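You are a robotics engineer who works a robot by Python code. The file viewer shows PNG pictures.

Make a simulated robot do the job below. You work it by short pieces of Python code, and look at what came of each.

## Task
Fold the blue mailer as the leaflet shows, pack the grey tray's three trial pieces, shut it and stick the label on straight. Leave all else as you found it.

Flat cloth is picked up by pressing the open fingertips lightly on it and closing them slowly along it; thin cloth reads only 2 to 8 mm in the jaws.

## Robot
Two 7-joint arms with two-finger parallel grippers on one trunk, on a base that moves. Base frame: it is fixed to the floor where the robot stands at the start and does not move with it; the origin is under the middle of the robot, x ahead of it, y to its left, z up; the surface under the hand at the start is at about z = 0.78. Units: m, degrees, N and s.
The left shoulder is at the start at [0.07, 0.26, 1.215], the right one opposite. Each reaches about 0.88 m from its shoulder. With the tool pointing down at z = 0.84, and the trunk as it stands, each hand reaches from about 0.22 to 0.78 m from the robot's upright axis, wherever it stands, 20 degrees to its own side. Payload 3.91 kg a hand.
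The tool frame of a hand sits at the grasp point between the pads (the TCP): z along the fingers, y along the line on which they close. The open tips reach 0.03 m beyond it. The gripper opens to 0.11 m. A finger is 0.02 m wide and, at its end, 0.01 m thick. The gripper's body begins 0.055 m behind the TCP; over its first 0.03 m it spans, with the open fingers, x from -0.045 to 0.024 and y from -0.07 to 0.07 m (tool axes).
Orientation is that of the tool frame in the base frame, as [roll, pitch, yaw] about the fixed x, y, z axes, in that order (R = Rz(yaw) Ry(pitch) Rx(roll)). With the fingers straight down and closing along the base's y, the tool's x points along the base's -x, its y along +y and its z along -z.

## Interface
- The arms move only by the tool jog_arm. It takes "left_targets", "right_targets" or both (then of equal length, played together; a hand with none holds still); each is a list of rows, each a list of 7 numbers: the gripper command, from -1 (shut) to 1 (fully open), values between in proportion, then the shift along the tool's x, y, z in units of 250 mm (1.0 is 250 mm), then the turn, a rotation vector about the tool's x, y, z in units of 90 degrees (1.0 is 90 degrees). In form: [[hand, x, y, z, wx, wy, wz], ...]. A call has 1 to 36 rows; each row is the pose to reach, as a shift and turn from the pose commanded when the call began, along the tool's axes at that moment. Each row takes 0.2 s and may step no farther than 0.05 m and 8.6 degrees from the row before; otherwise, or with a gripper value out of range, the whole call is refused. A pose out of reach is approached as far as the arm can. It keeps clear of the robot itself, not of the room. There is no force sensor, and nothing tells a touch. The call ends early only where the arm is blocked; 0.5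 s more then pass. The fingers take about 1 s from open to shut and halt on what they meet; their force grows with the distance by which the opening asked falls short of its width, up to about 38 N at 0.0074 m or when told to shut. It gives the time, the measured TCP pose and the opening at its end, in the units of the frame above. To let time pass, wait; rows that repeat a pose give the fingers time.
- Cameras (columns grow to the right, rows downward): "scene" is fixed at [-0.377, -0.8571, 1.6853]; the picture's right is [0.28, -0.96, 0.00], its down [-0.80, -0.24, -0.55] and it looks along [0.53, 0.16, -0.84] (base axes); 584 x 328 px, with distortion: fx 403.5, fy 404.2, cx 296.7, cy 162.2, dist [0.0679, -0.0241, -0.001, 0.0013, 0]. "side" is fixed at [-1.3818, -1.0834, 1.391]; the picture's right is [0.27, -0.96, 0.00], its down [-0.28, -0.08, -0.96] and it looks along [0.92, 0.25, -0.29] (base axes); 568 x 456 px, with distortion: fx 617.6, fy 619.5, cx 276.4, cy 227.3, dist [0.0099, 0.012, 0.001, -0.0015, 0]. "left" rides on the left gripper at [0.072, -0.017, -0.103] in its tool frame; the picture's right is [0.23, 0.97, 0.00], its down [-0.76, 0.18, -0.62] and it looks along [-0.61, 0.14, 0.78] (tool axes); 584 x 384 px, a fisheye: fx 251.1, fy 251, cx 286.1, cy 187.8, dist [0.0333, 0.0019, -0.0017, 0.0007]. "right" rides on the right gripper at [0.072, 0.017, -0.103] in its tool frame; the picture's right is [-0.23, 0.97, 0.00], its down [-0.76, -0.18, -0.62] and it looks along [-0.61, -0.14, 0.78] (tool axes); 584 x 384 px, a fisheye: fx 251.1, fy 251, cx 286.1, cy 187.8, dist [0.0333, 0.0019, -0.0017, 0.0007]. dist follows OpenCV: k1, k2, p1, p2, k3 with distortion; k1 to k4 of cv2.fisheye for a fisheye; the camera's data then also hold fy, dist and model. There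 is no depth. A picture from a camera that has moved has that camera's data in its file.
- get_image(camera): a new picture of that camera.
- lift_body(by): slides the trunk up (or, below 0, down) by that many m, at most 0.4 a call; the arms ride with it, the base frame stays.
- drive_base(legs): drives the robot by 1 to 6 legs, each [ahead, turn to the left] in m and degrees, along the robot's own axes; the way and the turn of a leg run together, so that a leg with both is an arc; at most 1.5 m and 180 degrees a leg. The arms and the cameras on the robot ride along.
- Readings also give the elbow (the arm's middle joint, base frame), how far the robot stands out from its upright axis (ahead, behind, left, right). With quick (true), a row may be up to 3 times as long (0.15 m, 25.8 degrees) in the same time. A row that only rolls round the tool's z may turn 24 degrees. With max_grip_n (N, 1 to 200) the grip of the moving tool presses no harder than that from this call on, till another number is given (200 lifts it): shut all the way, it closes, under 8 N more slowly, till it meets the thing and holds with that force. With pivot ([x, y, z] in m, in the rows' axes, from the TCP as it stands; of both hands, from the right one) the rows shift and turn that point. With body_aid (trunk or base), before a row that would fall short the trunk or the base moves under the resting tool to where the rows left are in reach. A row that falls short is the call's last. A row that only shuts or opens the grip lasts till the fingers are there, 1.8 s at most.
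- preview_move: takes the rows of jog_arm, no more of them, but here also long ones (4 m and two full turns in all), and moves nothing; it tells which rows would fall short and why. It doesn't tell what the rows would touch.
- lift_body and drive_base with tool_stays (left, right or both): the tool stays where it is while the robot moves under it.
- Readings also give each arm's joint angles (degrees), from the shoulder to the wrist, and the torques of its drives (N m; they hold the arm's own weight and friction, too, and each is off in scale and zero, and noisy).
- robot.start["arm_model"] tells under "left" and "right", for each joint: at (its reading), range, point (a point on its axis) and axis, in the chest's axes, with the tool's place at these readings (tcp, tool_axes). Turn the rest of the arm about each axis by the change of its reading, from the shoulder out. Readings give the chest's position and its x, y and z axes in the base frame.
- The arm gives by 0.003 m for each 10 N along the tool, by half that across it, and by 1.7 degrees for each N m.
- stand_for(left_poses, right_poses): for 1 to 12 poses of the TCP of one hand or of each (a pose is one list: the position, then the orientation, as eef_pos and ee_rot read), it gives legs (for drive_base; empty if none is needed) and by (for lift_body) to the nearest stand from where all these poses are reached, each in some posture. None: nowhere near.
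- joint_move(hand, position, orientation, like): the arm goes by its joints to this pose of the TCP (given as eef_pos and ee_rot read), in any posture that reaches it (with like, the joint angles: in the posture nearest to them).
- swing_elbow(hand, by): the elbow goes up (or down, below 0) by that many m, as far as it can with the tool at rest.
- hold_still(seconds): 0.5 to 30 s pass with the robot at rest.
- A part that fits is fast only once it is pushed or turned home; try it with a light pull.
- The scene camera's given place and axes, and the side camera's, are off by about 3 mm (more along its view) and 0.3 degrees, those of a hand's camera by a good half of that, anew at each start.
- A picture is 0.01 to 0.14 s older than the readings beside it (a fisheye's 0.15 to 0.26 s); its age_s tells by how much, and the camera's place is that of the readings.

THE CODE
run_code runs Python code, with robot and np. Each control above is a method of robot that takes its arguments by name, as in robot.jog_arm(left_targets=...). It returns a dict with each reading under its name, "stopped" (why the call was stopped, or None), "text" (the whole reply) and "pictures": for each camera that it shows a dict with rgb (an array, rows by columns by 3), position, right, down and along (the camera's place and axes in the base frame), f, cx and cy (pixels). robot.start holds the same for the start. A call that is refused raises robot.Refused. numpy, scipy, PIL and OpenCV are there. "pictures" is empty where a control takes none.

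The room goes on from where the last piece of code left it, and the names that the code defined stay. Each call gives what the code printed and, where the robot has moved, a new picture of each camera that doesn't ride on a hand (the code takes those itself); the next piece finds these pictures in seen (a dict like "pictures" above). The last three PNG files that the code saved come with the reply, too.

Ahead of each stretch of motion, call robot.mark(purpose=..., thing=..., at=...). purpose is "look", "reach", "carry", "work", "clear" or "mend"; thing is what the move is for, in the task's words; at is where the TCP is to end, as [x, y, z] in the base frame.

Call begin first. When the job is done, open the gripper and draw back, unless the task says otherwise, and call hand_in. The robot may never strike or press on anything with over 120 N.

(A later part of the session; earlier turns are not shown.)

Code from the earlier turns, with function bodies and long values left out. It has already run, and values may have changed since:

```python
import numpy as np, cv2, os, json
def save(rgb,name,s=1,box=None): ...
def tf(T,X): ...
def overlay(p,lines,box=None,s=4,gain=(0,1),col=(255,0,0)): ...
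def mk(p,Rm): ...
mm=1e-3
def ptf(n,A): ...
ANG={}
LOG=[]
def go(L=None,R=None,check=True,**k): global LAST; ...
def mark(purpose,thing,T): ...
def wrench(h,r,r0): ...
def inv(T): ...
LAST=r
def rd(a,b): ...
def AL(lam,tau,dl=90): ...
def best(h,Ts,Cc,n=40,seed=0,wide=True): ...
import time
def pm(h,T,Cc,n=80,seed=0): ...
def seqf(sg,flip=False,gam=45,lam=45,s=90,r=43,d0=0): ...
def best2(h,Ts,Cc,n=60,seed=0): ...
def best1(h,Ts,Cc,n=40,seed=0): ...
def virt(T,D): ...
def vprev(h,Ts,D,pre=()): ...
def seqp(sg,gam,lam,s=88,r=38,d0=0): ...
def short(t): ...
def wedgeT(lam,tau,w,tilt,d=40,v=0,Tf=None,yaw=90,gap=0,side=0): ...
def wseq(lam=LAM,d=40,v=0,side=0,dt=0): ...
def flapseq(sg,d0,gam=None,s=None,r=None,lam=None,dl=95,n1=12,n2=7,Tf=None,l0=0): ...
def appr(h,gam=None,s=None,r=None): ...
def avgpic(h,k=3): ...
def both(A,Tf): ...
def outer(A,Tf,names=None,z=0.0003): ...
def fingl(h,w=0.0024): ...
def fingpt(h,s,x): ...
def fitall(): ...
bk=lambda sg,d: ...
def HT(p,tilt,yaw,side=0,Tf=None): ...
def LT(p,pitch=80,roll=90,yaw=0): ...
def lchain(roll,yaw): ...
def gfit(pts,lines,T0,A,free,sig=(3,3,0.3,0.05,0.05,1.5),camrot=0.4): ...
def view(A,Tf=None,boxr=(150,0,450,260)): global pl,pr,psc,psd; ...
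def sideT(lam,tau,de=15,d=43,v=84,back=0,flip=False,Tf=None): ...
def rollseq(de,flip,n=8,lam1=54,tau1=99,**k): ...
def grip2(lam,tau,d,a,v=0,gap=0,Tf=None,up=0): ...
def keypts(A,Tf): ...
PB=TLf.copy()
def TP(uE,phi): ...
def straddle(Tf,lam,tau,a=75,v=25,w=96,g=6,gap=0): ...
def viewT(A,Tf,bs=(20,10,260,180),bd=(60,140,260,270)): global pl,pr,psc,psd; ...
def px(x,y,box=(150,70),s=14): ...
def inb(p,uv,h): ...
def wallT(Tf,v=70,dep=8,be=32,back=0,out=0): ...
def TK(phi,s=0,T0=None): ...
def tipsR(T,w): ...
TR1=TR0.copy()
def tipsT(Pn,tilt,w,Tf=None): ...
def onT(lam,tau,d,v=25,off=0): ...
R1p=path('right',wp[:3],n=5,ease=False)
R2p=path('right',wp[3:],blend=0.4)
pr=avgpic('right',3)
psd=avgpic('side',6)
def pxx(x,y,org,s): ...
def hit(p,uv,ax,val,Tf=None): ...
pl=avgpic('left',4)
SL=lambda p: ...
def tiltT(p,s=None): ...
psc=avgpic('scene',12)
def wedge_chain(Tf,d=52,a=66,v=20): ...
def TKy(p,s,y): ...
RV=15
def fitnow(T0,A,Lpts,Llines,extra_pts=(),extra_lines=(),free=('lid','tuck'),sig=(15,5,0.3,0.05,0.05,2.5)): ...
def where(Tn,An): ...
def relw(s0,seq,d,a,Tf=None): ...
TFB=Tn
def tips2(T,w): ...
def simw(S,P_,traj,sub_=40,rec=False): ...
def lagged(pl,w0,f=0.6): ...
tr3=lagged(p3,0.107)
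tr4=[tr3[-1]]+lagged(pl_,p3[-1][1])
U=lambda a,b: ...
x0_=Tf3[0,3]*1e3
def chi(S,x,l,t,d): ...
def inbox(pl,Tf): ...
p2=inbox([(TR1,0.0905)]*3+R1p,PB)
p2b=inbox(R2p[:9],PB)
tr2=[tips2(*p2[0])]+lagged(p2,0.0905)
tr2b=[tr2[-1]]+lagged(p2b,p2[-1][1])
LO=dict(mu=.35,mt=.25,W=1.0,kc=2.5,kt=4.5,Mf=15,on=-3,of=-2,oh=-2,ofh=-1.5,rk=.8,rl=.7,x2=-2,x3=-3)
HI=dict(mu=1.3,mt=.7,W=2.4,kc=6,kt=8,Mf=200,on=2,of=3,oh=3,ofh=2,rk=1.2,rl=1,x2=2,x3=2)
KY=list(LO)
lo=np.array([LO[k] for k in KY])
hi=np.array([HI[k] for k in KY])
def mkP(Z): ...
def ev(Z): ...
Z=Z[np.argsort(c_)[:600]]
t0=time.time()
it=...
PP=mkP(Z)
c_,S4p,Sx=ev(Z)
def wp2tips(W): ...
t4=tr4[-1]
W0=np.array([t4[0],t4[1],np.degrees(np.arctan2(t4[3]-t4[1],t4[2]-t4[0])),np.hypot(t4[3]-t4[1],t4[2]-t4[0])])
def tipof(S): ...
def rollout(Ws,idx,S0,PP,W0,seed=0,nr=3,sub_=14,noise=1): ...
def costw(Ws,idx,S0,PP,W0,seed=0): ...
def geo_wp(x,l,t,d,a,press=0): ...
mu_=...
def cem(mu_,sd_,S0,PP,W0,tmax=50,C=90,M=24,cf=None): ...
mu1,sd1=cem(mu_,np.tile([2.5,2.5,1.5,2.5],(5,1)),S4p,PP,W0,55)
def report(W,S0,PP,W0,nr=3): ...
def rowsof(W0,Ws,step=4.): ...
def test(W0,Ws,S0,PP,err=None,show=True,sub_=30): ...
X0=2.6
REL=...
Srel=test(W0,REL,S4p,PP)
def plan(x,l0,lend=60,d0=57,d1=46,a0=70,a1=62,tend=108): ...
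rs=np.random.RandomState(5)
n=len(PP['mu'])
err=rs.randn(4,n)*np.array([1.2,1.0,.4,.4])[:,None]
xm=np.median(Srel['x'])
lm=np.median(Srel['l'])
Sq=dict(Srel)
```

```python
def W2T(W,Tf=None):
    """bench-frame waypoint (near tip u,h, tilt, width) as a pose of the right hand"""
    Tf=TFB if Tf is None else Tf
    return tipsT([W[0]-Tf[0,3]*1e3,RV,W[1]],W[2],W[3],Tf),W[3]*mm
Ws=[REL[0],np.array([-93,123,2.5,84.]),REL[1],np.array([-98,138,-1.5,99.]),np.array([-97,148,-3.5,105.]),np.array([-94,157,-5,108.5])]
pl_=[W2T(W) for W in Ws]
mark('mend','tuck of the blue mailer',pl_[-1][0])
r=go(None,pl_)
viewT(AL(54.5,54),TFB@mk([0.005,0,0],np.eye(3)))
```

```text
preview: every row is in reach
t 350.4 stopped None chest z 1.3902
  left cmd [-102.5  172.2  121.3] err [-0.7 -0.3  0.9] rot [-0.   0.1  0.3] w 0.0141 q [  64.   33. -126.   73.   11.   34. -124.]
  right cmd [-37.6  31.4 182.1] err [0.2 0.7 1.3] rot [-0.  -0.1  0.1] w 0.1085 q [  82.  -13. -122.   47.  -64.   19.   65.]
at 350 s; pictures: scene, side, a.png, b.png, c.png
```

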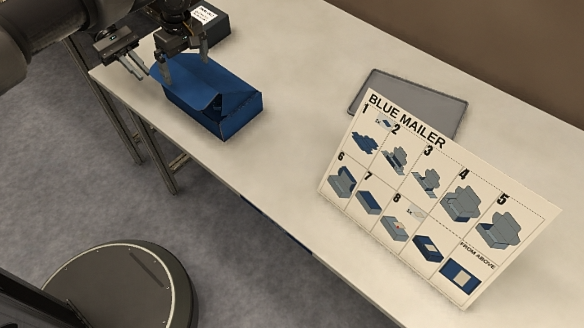

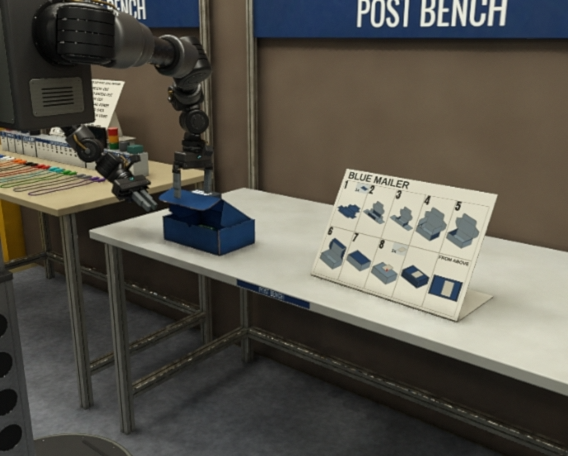

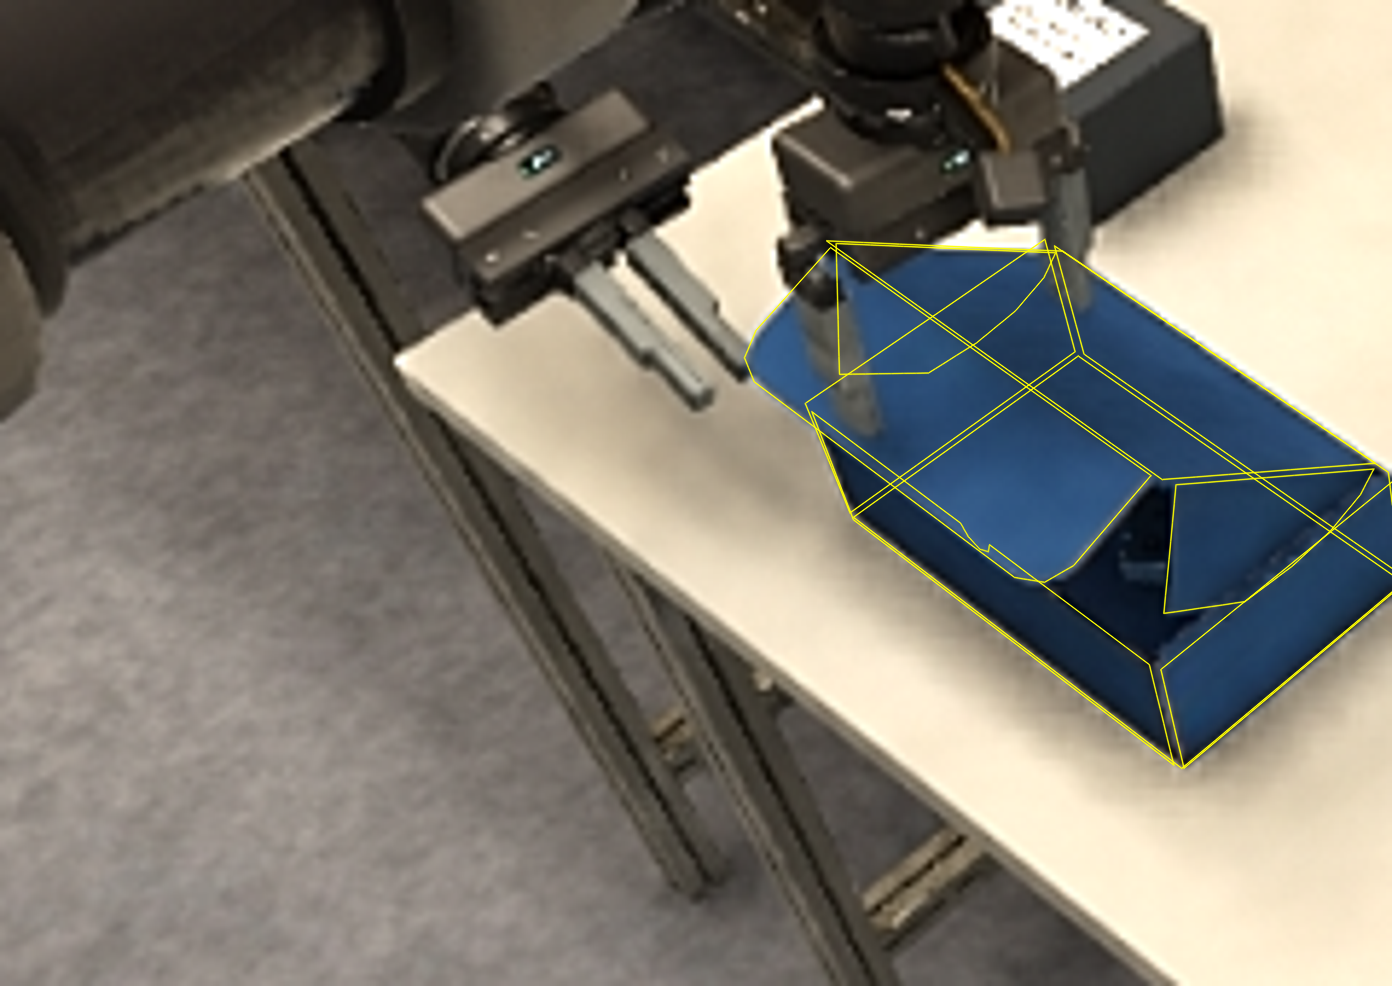

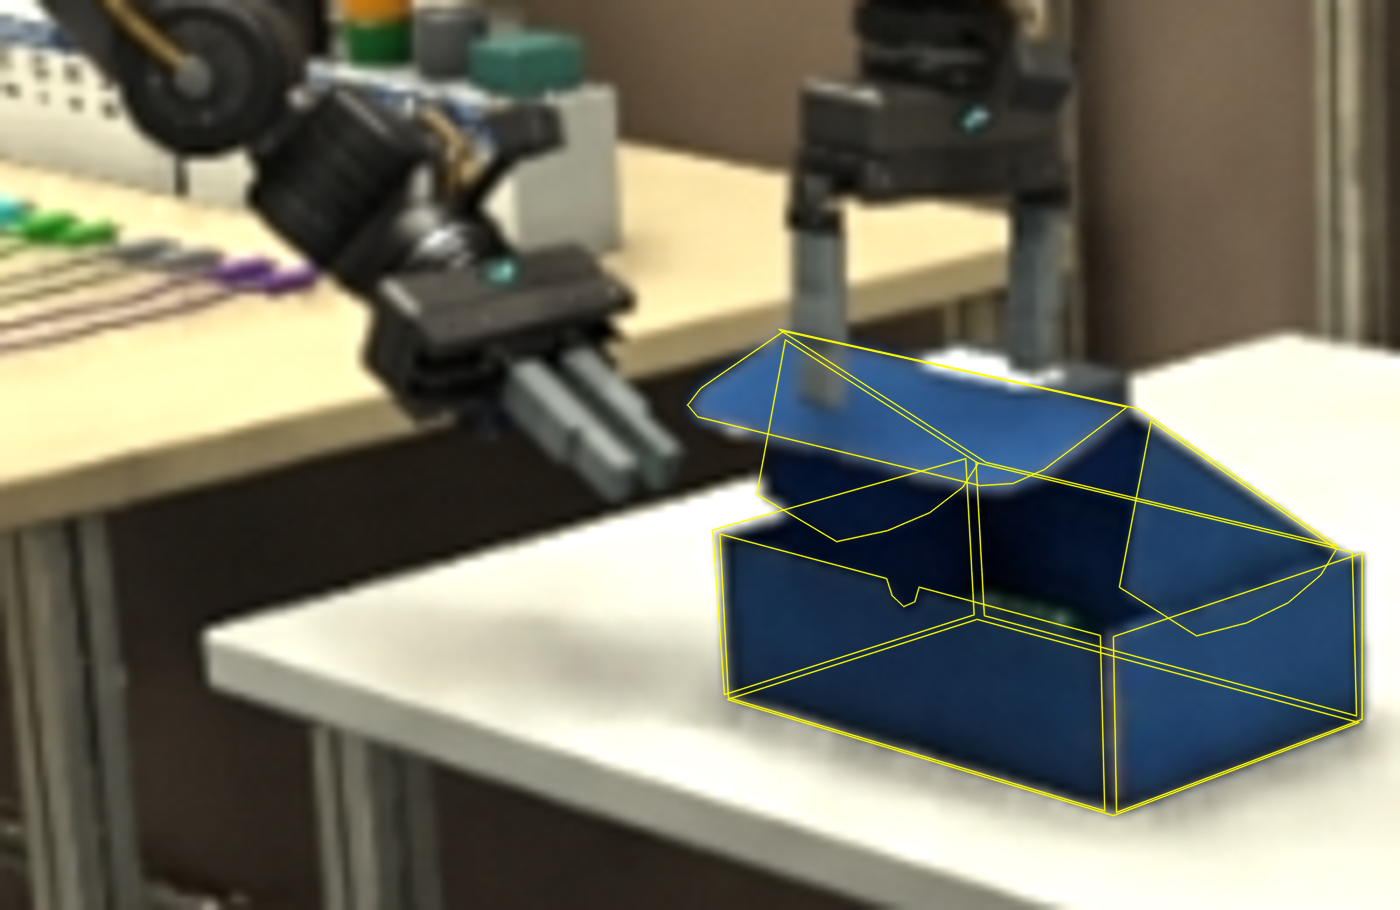

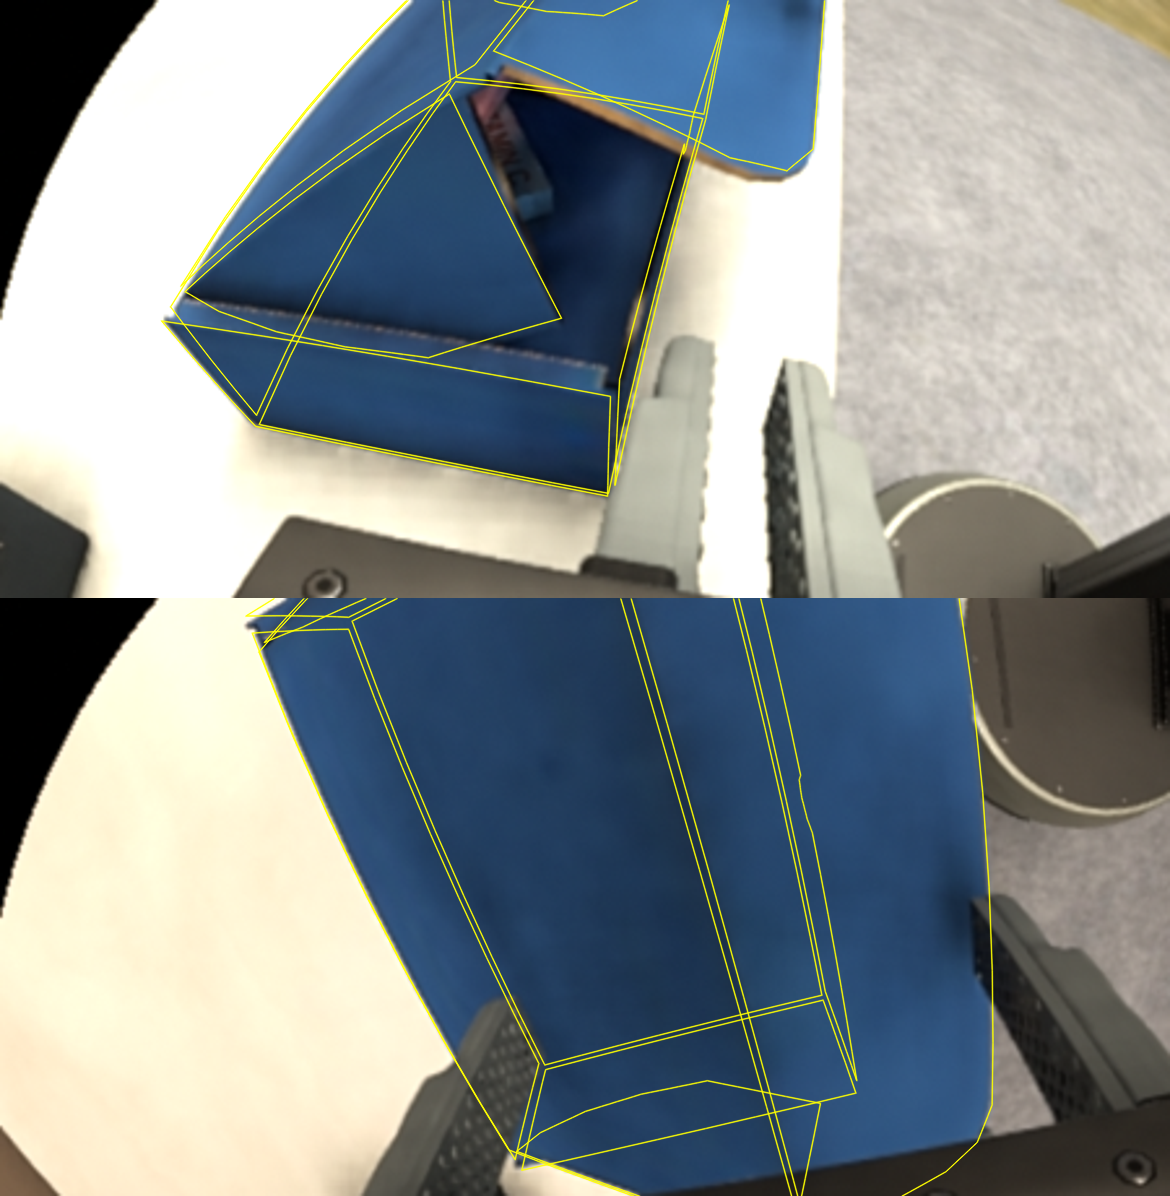

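```python
Lpts=[('tuck',(299.5,104.5,0.3),(505,65)),('dL',(292,109.5,0.3),(467,96)),('oL',(76.5,120,0.3),(257,425)),('oL',(76.5,197,0.3),(164,320)),('oL',(-76.5,120,0.3),(606,493))]
Llines=[('tuck',(300,104.5,0.3),(350,104.5,0.3),(680,138)),('tuck',(369,-86,0.3),(369,86,0.3),(825,20)),('tuck',(369,-86,0.3),(369,86,0.3),(816,130)),('F',(-152,-117,0.3),(-152,117,0.3),(688,170)),('F',(-152,-117,0.3),(-152,117,0.3),(630,350)),('dL',(292,109.5,.3),(271,175.3,.3),(540,285)),('lid',(151.5,-109,0.3),(151.5,109,0.3),(300,133))]
ex=[(psc,'oR',(-76.5,-120,0.3),(1183,768),5.8,(20,10)),(psd,'oR',(-76.5,-120,0.3),(1114,814),7,(60,140)),(psd,'oL',(-76.5,120,0.3),(729,698),7,(60,140)),(psd,'tuck',(299.5,-104.5,0.3),(1130,411),7,(60,140))]
exl=[(pr,'tuck',(369,-86,0.3),(369,86,0.3),(962,620-598),2.6,(0,0)),(pr,'tuck',(369,-86,0.3),(369,86,0.3),(989,880-598),2.6,(0,0)),(pr,'lid',(151.5,-109,0.3),(151.5,109,0.3),(277,690-598),2.6,(0,0)),(pr,'lid',(151.5,-109,0.3),(151.5,109,0.3),(450,1050-598),2.6,(0,0)),(psd,'tuck',(369,-86,0.3),(369,86,0.3),(900,473),7,(60,140))]
Tn,An=fitnow(TFB@mk([0.005,0,0],np.eye(3)),AL(56,54),Lpts,Llines,ex,exl,free=('lid','tuck','B'))
where(Tn,An); print('hinge',(tf(Tn@ptf('lid',An),np.array([[.1515,0,.0022]]))*1e3).round(1),'fold',(tf(Tn@ptf('tuck',An),np.array([[.2995,0,.0022]]))*1e3).round(1))
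```

```text
shift [-0.6 -2.  -0.1] yaw -0.1 sd [1.2 1.4 0.3] {'lid': (54.2, 1.3), 'tuck': (54.5, 1.2), 'B': (91.1, 0.9)} cams [ 0.5 -0.  -0.  -0.   0.  -0.   0.  -0.  -0.   0.  -0.  -0. ]
res [ 0.3 -2.4 -2.   1.6  0.5  0.3  0.2 -1.   1.2  1.4  0.2  0.3  0.7 -0.
 -0.3 -0.4 -0.4  0.2 -0.7  0.1  0.3 -3.1 -0.2  2.7 -2.3  0.4 -0.2 -0.3
  0.1  0.2]
box [ 5.5 14.5 -0.1] -0.1 lam 55.2 tau 54.5
tips in box [[-99.3  17.3 158.3]
 [  8.8  17.8 149.1]]
near in tuck [[ 50.8  17.3 -12.9]] far in lid [[-52.6  17.8 -19.3]]
tuck tip [[-112.5    0.   139.9]]
hinge [[80.5 14.4 77.2]] fold [[-41.2  14.5 161.4]]
at 350 s; pictures: none, as the robot has not moved
```

```python
TFB=Tn; ANG.update(An)
rs=np.random.RandomState(7); n=len(PP['mu']); o=np.ones(n)
PQ=dict(PP); l0_=55.5+rs.randn(n)*.6; PQ['ls']=l0_-PP['Mf']/PP['kl']*rs.uniform(.85,1,n); x_=5.3+rs.randn(n)*1.0
PQ['on']=PP['on']*.6+rs.randn(n)*.8; PQ['oh']=PP['oh']+rs.randn(n)*.7; PQ['ofh']=PP['ofh']+rs.randn(n)*.5
SQ=dict(x=x_,x0=x_,l=l0_,l0=l0_+PQ['kl']*(l0_-PQ['ls'])/300,t=54*o,ts=54*o,d0=50*o,s0=80*o)
TAUS=[69,74.5,80,85.5,91,96.5,102,107,112]
def planW(z,x=5.3,l0=55.5):
    la,lb,lc,d0,db,dc,a0,ab,ac,pa,pb,pc=z
    n0=geo_wp(x,l0,54,d0+1,60); g0=geo_wp(x,la,69,d0,a0,pa); tl=max(g0[2],-6)
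    Ws=[np.array([n0[0],n0[1]+3,-5,108.5])]+[np.array([n0[0],n0[1],-5,108.5])*(1-f)+f*np.array([g0[0],g0[1],tl,min(g0[3],108.5)]) for f in(0,.25,.5,.75)]
    for t in TAUS:
        I=lambda a,b,c:np.interp(t,[69,90,112],[a,b,c]); W=geo_wp(x,I(la,lb,lc),t,I(d0,db,dc),I(a0,ab,ac),I(pa,pb,pc)); W[2]=max(W[2],-6); W[3]=min(W[3],108.5); Ws.append(W)
    return np.array(Ws)
def roll2(Ws,idx,S0,PP,sub_=24,lag=0.5):
    C,K,_=Ws.shape; M=len(idx); P={k:np.tile(v[idx],C) for k,v in PP.items()}; S={k:np.tile(v[idx],C) for k,v in S0.items()}
    Wk=[np.repeat(Ws[:,k].T,M,1) for k in range(K)]; tr=[wp2tips(Wk[0])]
    for i in range(1,K):
        t=wp2tips(Wk[i]); e=(t[2:]-t[:2])/Wk[i][3]; dw=lag*(Wk[i-1][3]-Wk[i][3])/2; t[:2]-=e*dw; t[2:]+=e*dw; tr.append(t)
    tr.append(wp2tips(Wk[-1])); Sf,rec=simw(S,P,tr,sub_,True); return Sf,rec,S
def cost2(Zs,idx):
    Sf,rec,S=roll2(np.array([planW(z) for z in Zs]),idx,SQ,PQ); u,h=tipof(Sf)
    worst=np.max([np.minimum(-72-tipof(R_)[0],85-tipof(R_)[1]) for R_ in rec],0)
    c=np.maximum(worst,0)*1.5+np.maximum(-70-u,0)*.7+np.abs(Sf['x']-S['x'])*.3+np.maximum(42-Sf['d'],0)*.3+np.maximum(Sf['l']-59,0)*.7+np.maximum(np.max([R_['d'] for R_ in rec],0)-63,0)
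    return c.reshape(len(Zs),-1).mean(1)
z_=np.array([56,58,60,56,51,46,70,66,62,1,1,1.]); cov=np.diag(np.array([1,1,1,2,3,3,3,3,3,1,1,1.])**2); t0=time.time(); it=0
while time.time()-t0<50:
    Zs=rs.multivariate_normal(z_,cov,60); Zs[0]=z_; c=cost2(Zs,rs.choice(n,40,replace=False)); k=np.argsort(c)[:12]; D=Zs[k]-z_; cov=.7*cov+.3*D.T@D/12; z_=Zs[k].mean(0); it+=1
    if it%8==1: print(it,c[0].round(2),c[k].mean().round(2))
print(z_.round(1)); WS=planW(z_)
def rep2(WS,S0,PP):
    Sf,rec,S=roll2(WS[None],np.arange(len(PP['mu'])),S0,PP,50)
    for W,S in zip(list(WS[1:])+[WS[-1]],rec):
        u,h=tipof(S); print(W.round(1),' '.join('%s %d/%d/%d'%(k,*np.percentile(v,[5,50,95]).round()) for k,v in dict(x=S['x'],l=S['l'],t=S['t'],d=S['d'],a=S['a'],Nl=S['Nl'],u=u,h=h).items()))
    worst=np.max([np.minimum(-75-tipof(R_)[0],79-tipof(R_)[1]) for R_ in rec],0); print('hits',(worst>0).mean()); return rec
rec=rep2(WS,SQ,PQ)
```

```text
1 1.06 0.67
9 0.25 0.29
17 0.17 0.15
25 0.17 0.12
33 0.15 0.15
41 0.09 0.09
49 1.29 1.29
57 0.08 0.08
[56.3 57.8 59.5 56.6 50.3 45.5 61.6 60.3 60.3  2.8  1.7  0. ]
[-96.4 144.1  -5.  108.5] x 4/5/7 l 55/55/56 t 54/54/56 d 54/57/60 a 56/58/61 Nl 0/0/0 u -114/-113/-111 h 135/138/140
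[-94.8 140.2  -4.3 105.9] x 4/5/7 l 55/56/56 t 54/57/59 d 54/57/60 a 57/59/62 Nl 0/0/0 u -114/-112/-110 h 132/134/136
[-93.2 136.3  -3.6 103.3] x 4/5/7 l 55/56/57 t 58/61/63 d 54/57/60 a 58/60/63 Nl 0/0/1 u -112/-110/-108 h 128/130/132
[-91.6 132.4  -2.9 100.7] x 4/5/7 l 55/56/57 t 62/64/66 d 54/56/58 a 58/60/63 Nl 0/1/2 u -111/-109/-107 h 123/125/127
[-90.  128.5  -2.2  98.2] x 4/5/7 l 56/58/59 t 62/65/68 d 51/53/56 a 59/61/64 Nl 1/2/2 u -112/-109/-106 h 117/119/122
[-85.8 124.1   0.4  93.5] x 4/6/7 l 56/58/59 t 68/71/74 d 51/53/55 a 59/61/64 Nl 1/2/3 u -108/-105/-102 h 111/114/116
[-81.4 120.4   2.8  88.8] x 4/6/7 l 56/58/59 t 74/77/80 d 50/52/54 a 58/60/64 Nl 1/2/3 u -104/-100/-98 h 105/108/111
[-76.9 117.2   5.1  84. ] x 4/6/7 l 56/58/59 t 80/83/86 d 49/51/54 a 58/60/63 Nl 2/3/4 u -99/-95/-93 h 100/103/106
[-72.3 114.6   7.2  79.4] x 4/6/7 l 56/58/59 t 85/89/91 d 48/50/53 a 58/60/63 Nl 3/4/6 u -94/-90/-87 h 96/99/102
[-67.9 112.1   9.4  75.2] x 4/6/7 l 57/58/59 t 91/95/97 d 48/50/53 a 57/60/63 Nl 3/5/7 u -88/-84/-81 h 93/95/98
[-63.5 110.2  11.3  71.1] x 4/6/7 l 56/58/59 t 97/100/102 d 47/50/53 a 57/60/63 Nl 4/6/8 u -82/-78/-75 h 90/93/95
[-59.5 109.   12.9  67.3] x 4/6/7 l 56/58/59 t 102/105/107 d 47/50/52 a 57/60/63 Nl 5/7/10 u -77/-73/-70 h 88/91/94
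[-55.6 108.1  14.3  63.5] x 4/6/7 l 56/58/59 t 106/109/111 d 47/50/52 a 57/60/63 Nl 6/8/11 u -71/-68/-65 h 87/89/92
[-55.6 108.1  14.3  63.5] x 3/5/7 l 57/58/59 t 107/110/113 d 46/49/51 a 57/59/62 Nl 7/10/12 u -70/-66/-63 h 86/89/91
hits 0.0
at 350 s; pictures: none, as the robot has not moved
```

```python
Wrun=[WS[0],WS[1]]+[WS[1]+(WS[5]-WS[1])*f for f in(1/3,2/3,1)]+list(WS[6:11])
pl_=[W2T(W) for W in Wrun]; r0=LAST
mark('work','tuck of the blue mailer',pl_[-1][0])
r=go(None,pl_); print(wrench('right',r,r0))
viewT(AL(58,95),TFB)
```

```text
preview: every row is in reach
t 352.9 stopped None chest z 1.3934
  left cmd [-102.5  172.2  121.3] err [-0.8 -0.2  1. ] rot [-0.   0.1  0.2] w 0.0141 q [  64.   33. -126.   72.   11.   35. -124.]
  right cmd [-35.9  29.5 147.7] err [-0.5  1.   3.3] rot [-0.2  0.4 -0.2] w 0.076 q [  80.   -8. -122.   61.  -56.   -3.   74.]
(array([-8. , -5.7,  5.6]), array([ 2.02, -1.73,  0.29]))
at 353 s; pictures: scene, side, a.png, b.png, c.png
```

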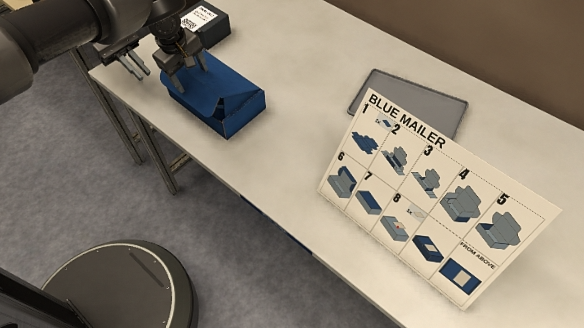

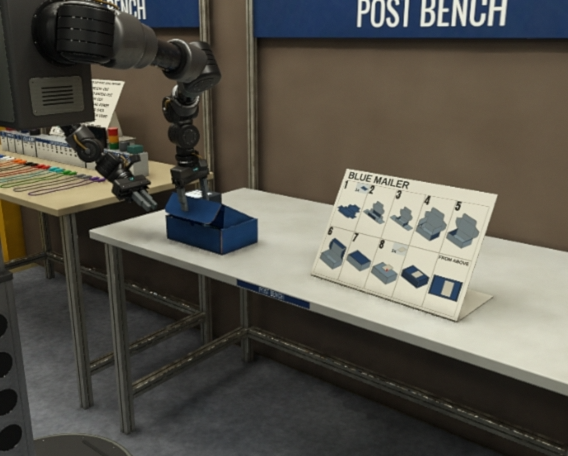

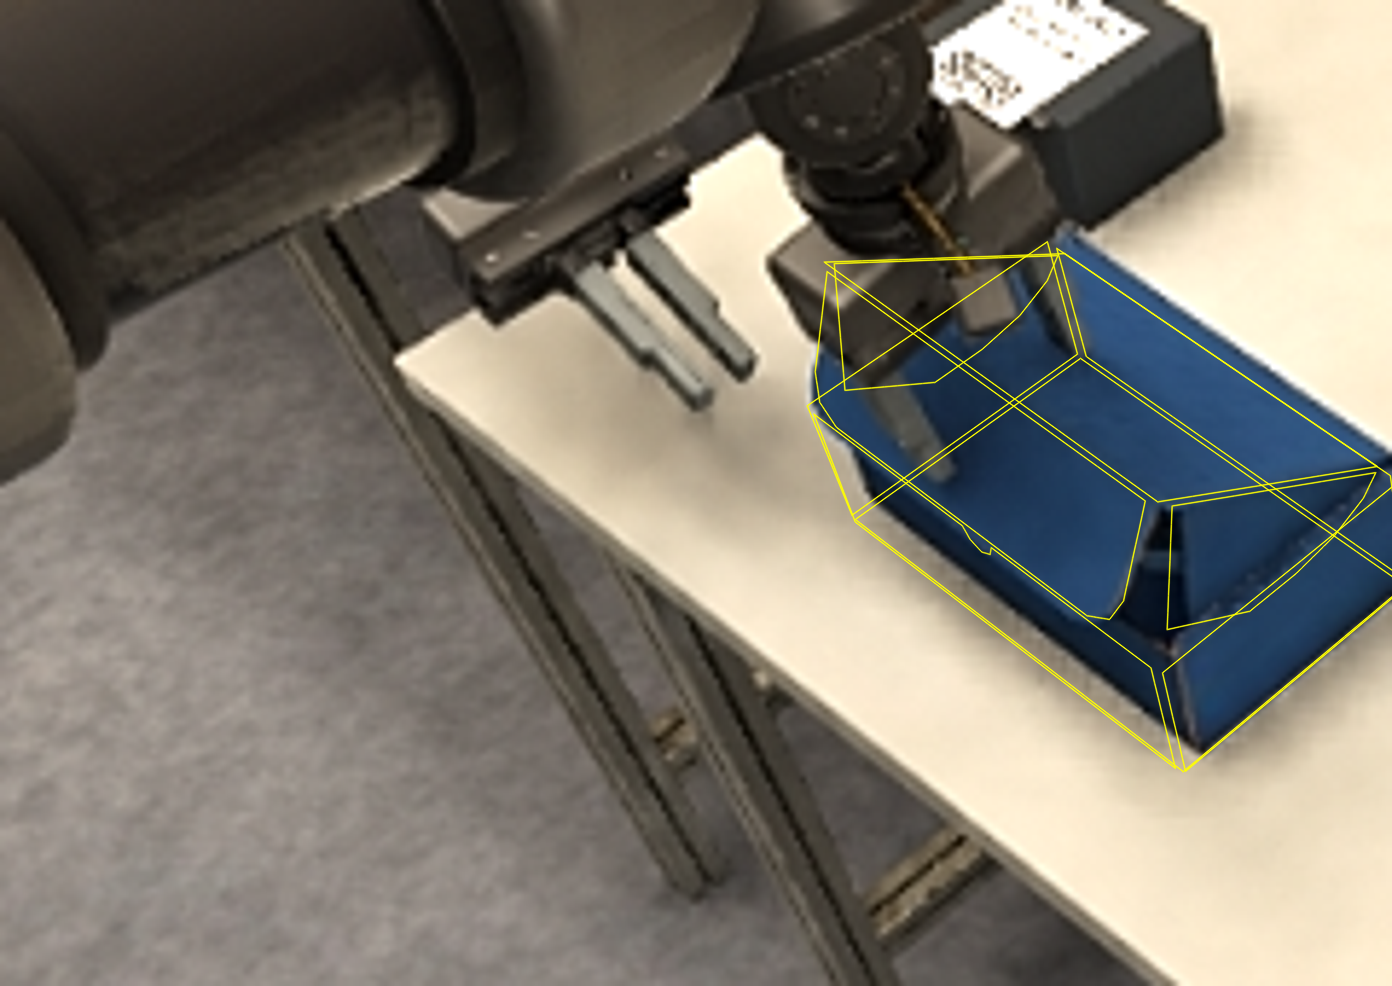

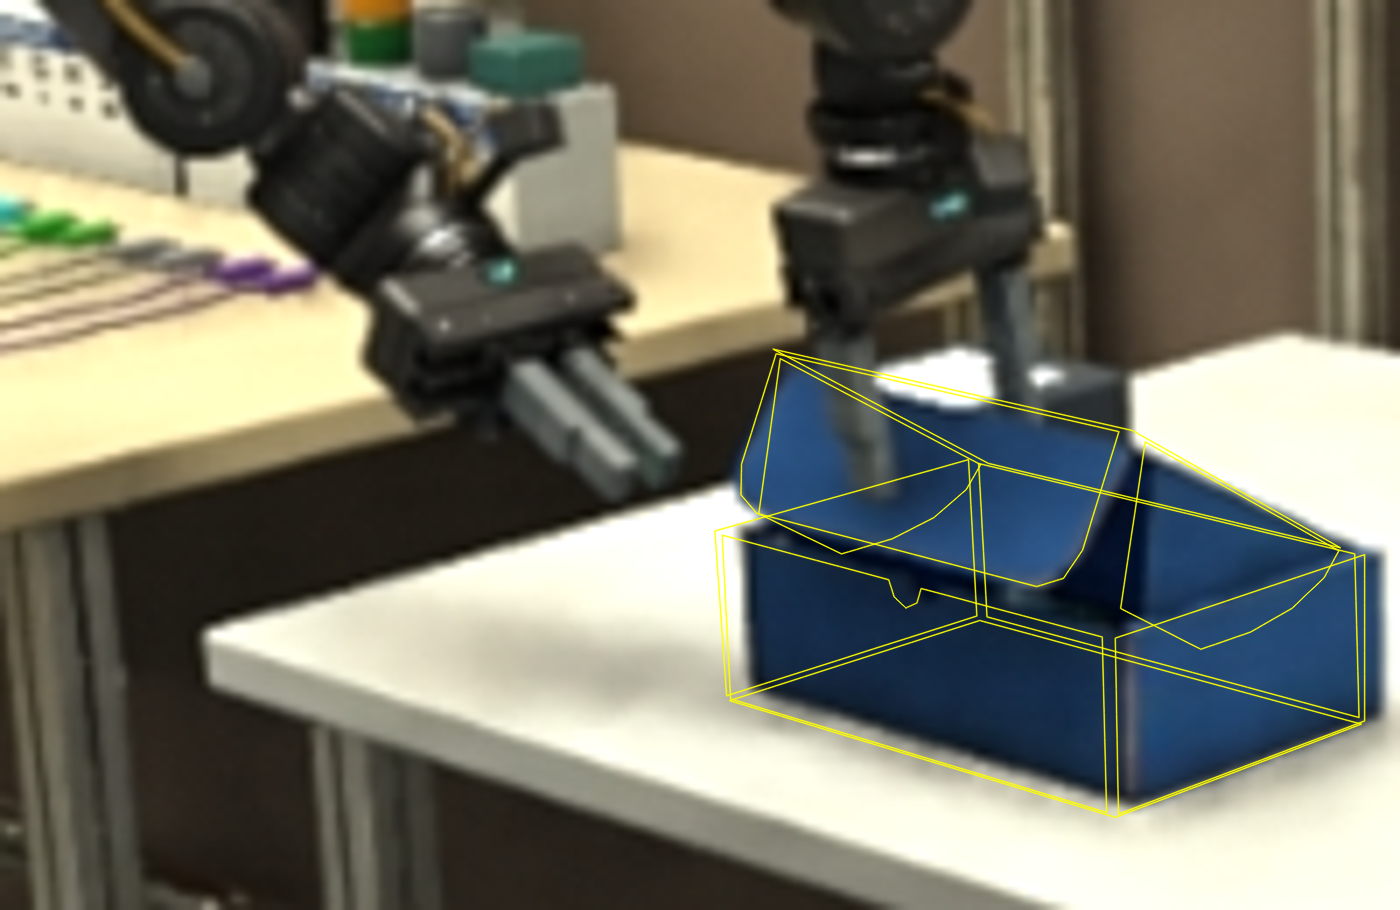

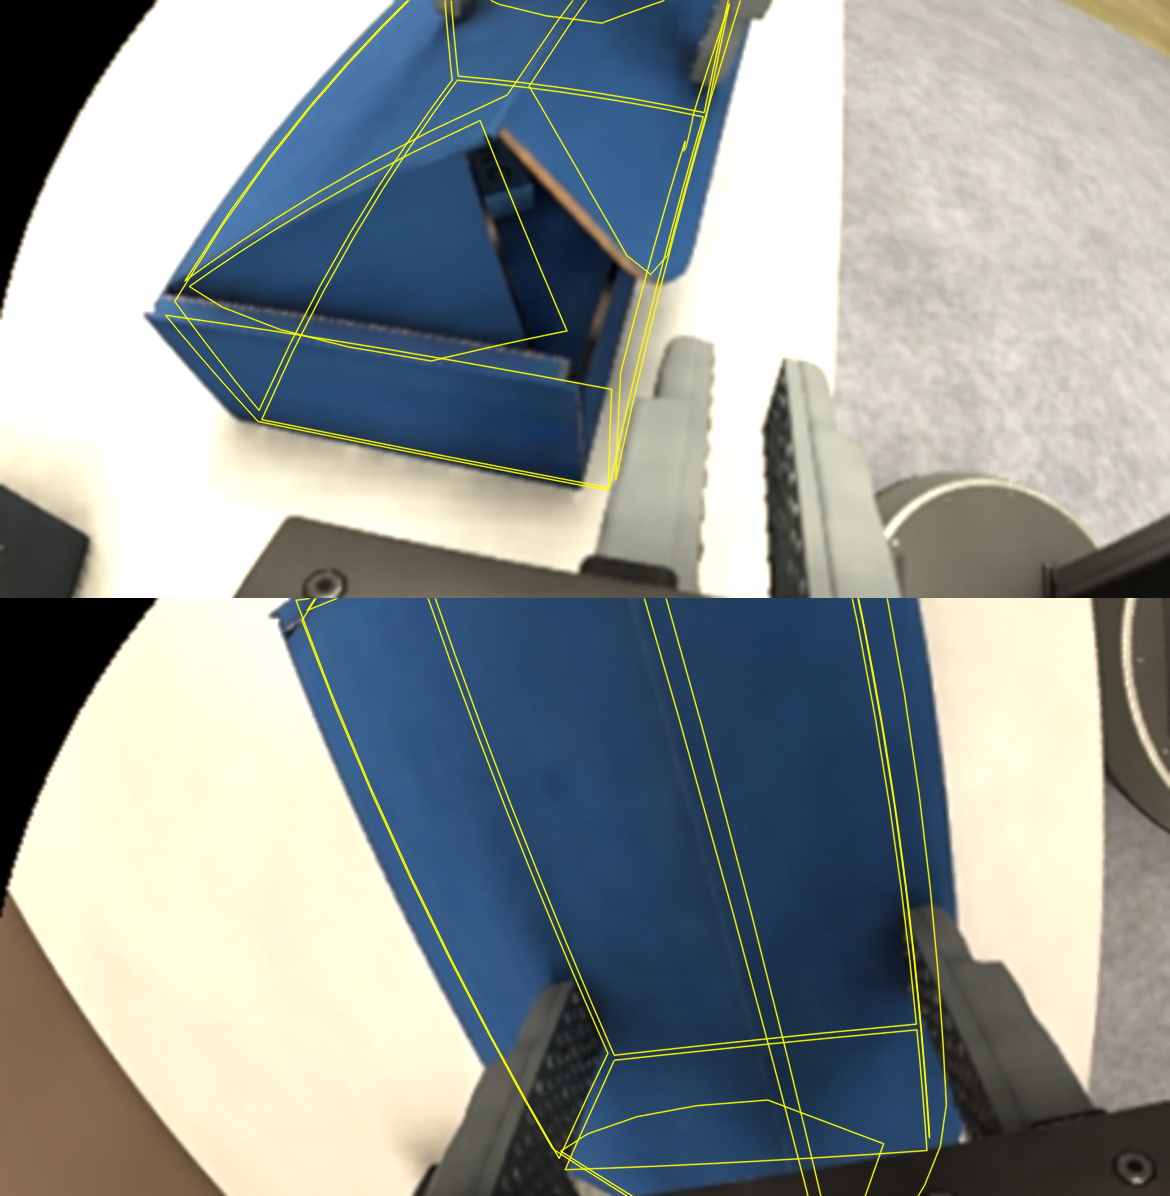

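```python
Tprev=TFB.copy(); PL5=list(pl_)
Lpts=[('tuck',(299.5,104.5,0.3),(505,128)),('dL',(292,109.5,0.3),(466,154)),('oL',(76.5,120,0.3),(238,420)),('oL',(76.5,197,0.3),(145,314)),('oL',(-76.5,120,0.3),(579,489))]
Llines=[('tuck',(300,104.5,0.3),(350,104.5,0.3),(600,228)),('tuck',(369,-86,0.3),(369,86,0.3),(738,70)),('tuck',(369,-86,0.3),(369,86,0.3),(695,240)),('F',(-152,-117,0.3),(-152,117,0.3),(612,280)),('F',(-152,-117,0.3),(-152,117,0.3),(588,372)),('dL',(292,109.5,.3),(271,175.3,.3),(515,320)),('lid',(151.5,-109,0.3),(151.5,109,0.3),(290,125))]
ex=[(psc,'oR',(-76.5,-120,0.3),(1204,752),5.8,(20,10)),(psd,'oR',(-76.5,-120,0.3),(1137,803),7,(60,140)),(psd,'oL',(-76.5,120,0.3),(752,690),7,(60,140)),(psd,'tuck',(299.5,-104.5,0.3),(1132,441),7,(60,140))]
exl=[(pr,'tuck',(369,-86,0.3),(369,86,0.3),(921,620-598),2.6,(0,0)),(pr,'tuck',(369,-86,0.3),(369,86,0.3),(955,880-598),2.6,(0,0)),(pr,'lid',(151.5,-109,0.3),(151.5,109,0.3),(305,690-598),2.6,(0,0)),(pr,'lid',(151.5,-109,0.3),(151.5,109,0.3),(478,1050-598),2.6,(0,0)),(psd,'tuck',(369,-86,0.3),(369,86,0.3),(900,556),7,(60,140))]
Tn,An=fitnow(TFB@mk([0.012,0,0],np.eye(3)),AL(61,80),Lpts,Llines,ex,exl,free=('lid','tuck'))
where(Tn,An)
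save(overlay(pl,fingl('right',LAST['right_width']),(140,0,310,160),8,(0,1.5)),'a.png')
save(overlay(pr,[],(150,100,400,230),5.5,(0,2)),'b.png')
psd=avgpic('side',10); save(overlay(psd,fingl('right',LAST['right_width']),(160,170,260,240),14,(0,1.6)),'c.png')
for r_,c_ in LOG[-8:]: print(r_['time_s'],r_['chest position'][2],r_['right_joint torques'])
```

```text
shift [-1.4 -0.4 -0.1] yaw -0.0 sd [1.1 1.7 0.3] {'lid': (61.1, 0.4), 'tuck': (79.6, 0.7)} cams [ 0.6 -0.1 -0.1 -0.  -0.  -0.  -0.  -0.  -0.  -0.1 -0.2 -0.1]
res [ 1.  -1.4 -1.7  1.1  0.7  0.4 -0.2 -0.2  0.9  0.6 -0.3  0.7  0.3  0.1
 -0.6 -0.5 -0.1  0.9 -0.3  0.   0.1 -0.1 -1.5  2.6 -3.2  0.1 -0.1 -0.1
 -0.2  0.1]
box [16.1 14.1 -0.2] -0.1 lam 62.2 tau 79.6
tips in box [[-85.2  16.3 115.7]
 [-10.1  16.2 127.5]]
near in tuck [[42.1 16.3 -2.3]] far in lid [[-49.2  16.2  -2.8]]
tuck tip [[-100.3    0.    92.8]]
337.6 1.3908 [22.85, 2.5, 9.67, -1.65, 0.31, -0.22, -0.24]
340.1 1.3909 [22.6, 2.13, 8.69, -1.79, 0.29, -0.33, -0.25]
342.6 1.3906 [22.4, 2.07, 9.04, -1.49, 0.34, -0.31, -0.17]
345.1 1.3907 [22.91, -0.02, 7.68, -1.61, 0.22, -0.21, -0.2]
347.8 1.3902 [22.42, -0.35, 6.88, -2.14, 0.33, -0.5, -0.23]
348.7 1.3902 [23.51, -0.23, 7.33, -1.5, 0.68, -0.61, -0.11]
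350.4 1.3902 [23.08, -1.06, 5.21, -2.15, 0.15, -0.19, -0.1]
352.9 1.3934 [22.71, -0.08, 7.07, -1.23, 0.56, -0.33, -0.11]
at 353 s; pictures: a.png, b.png, c.png
```

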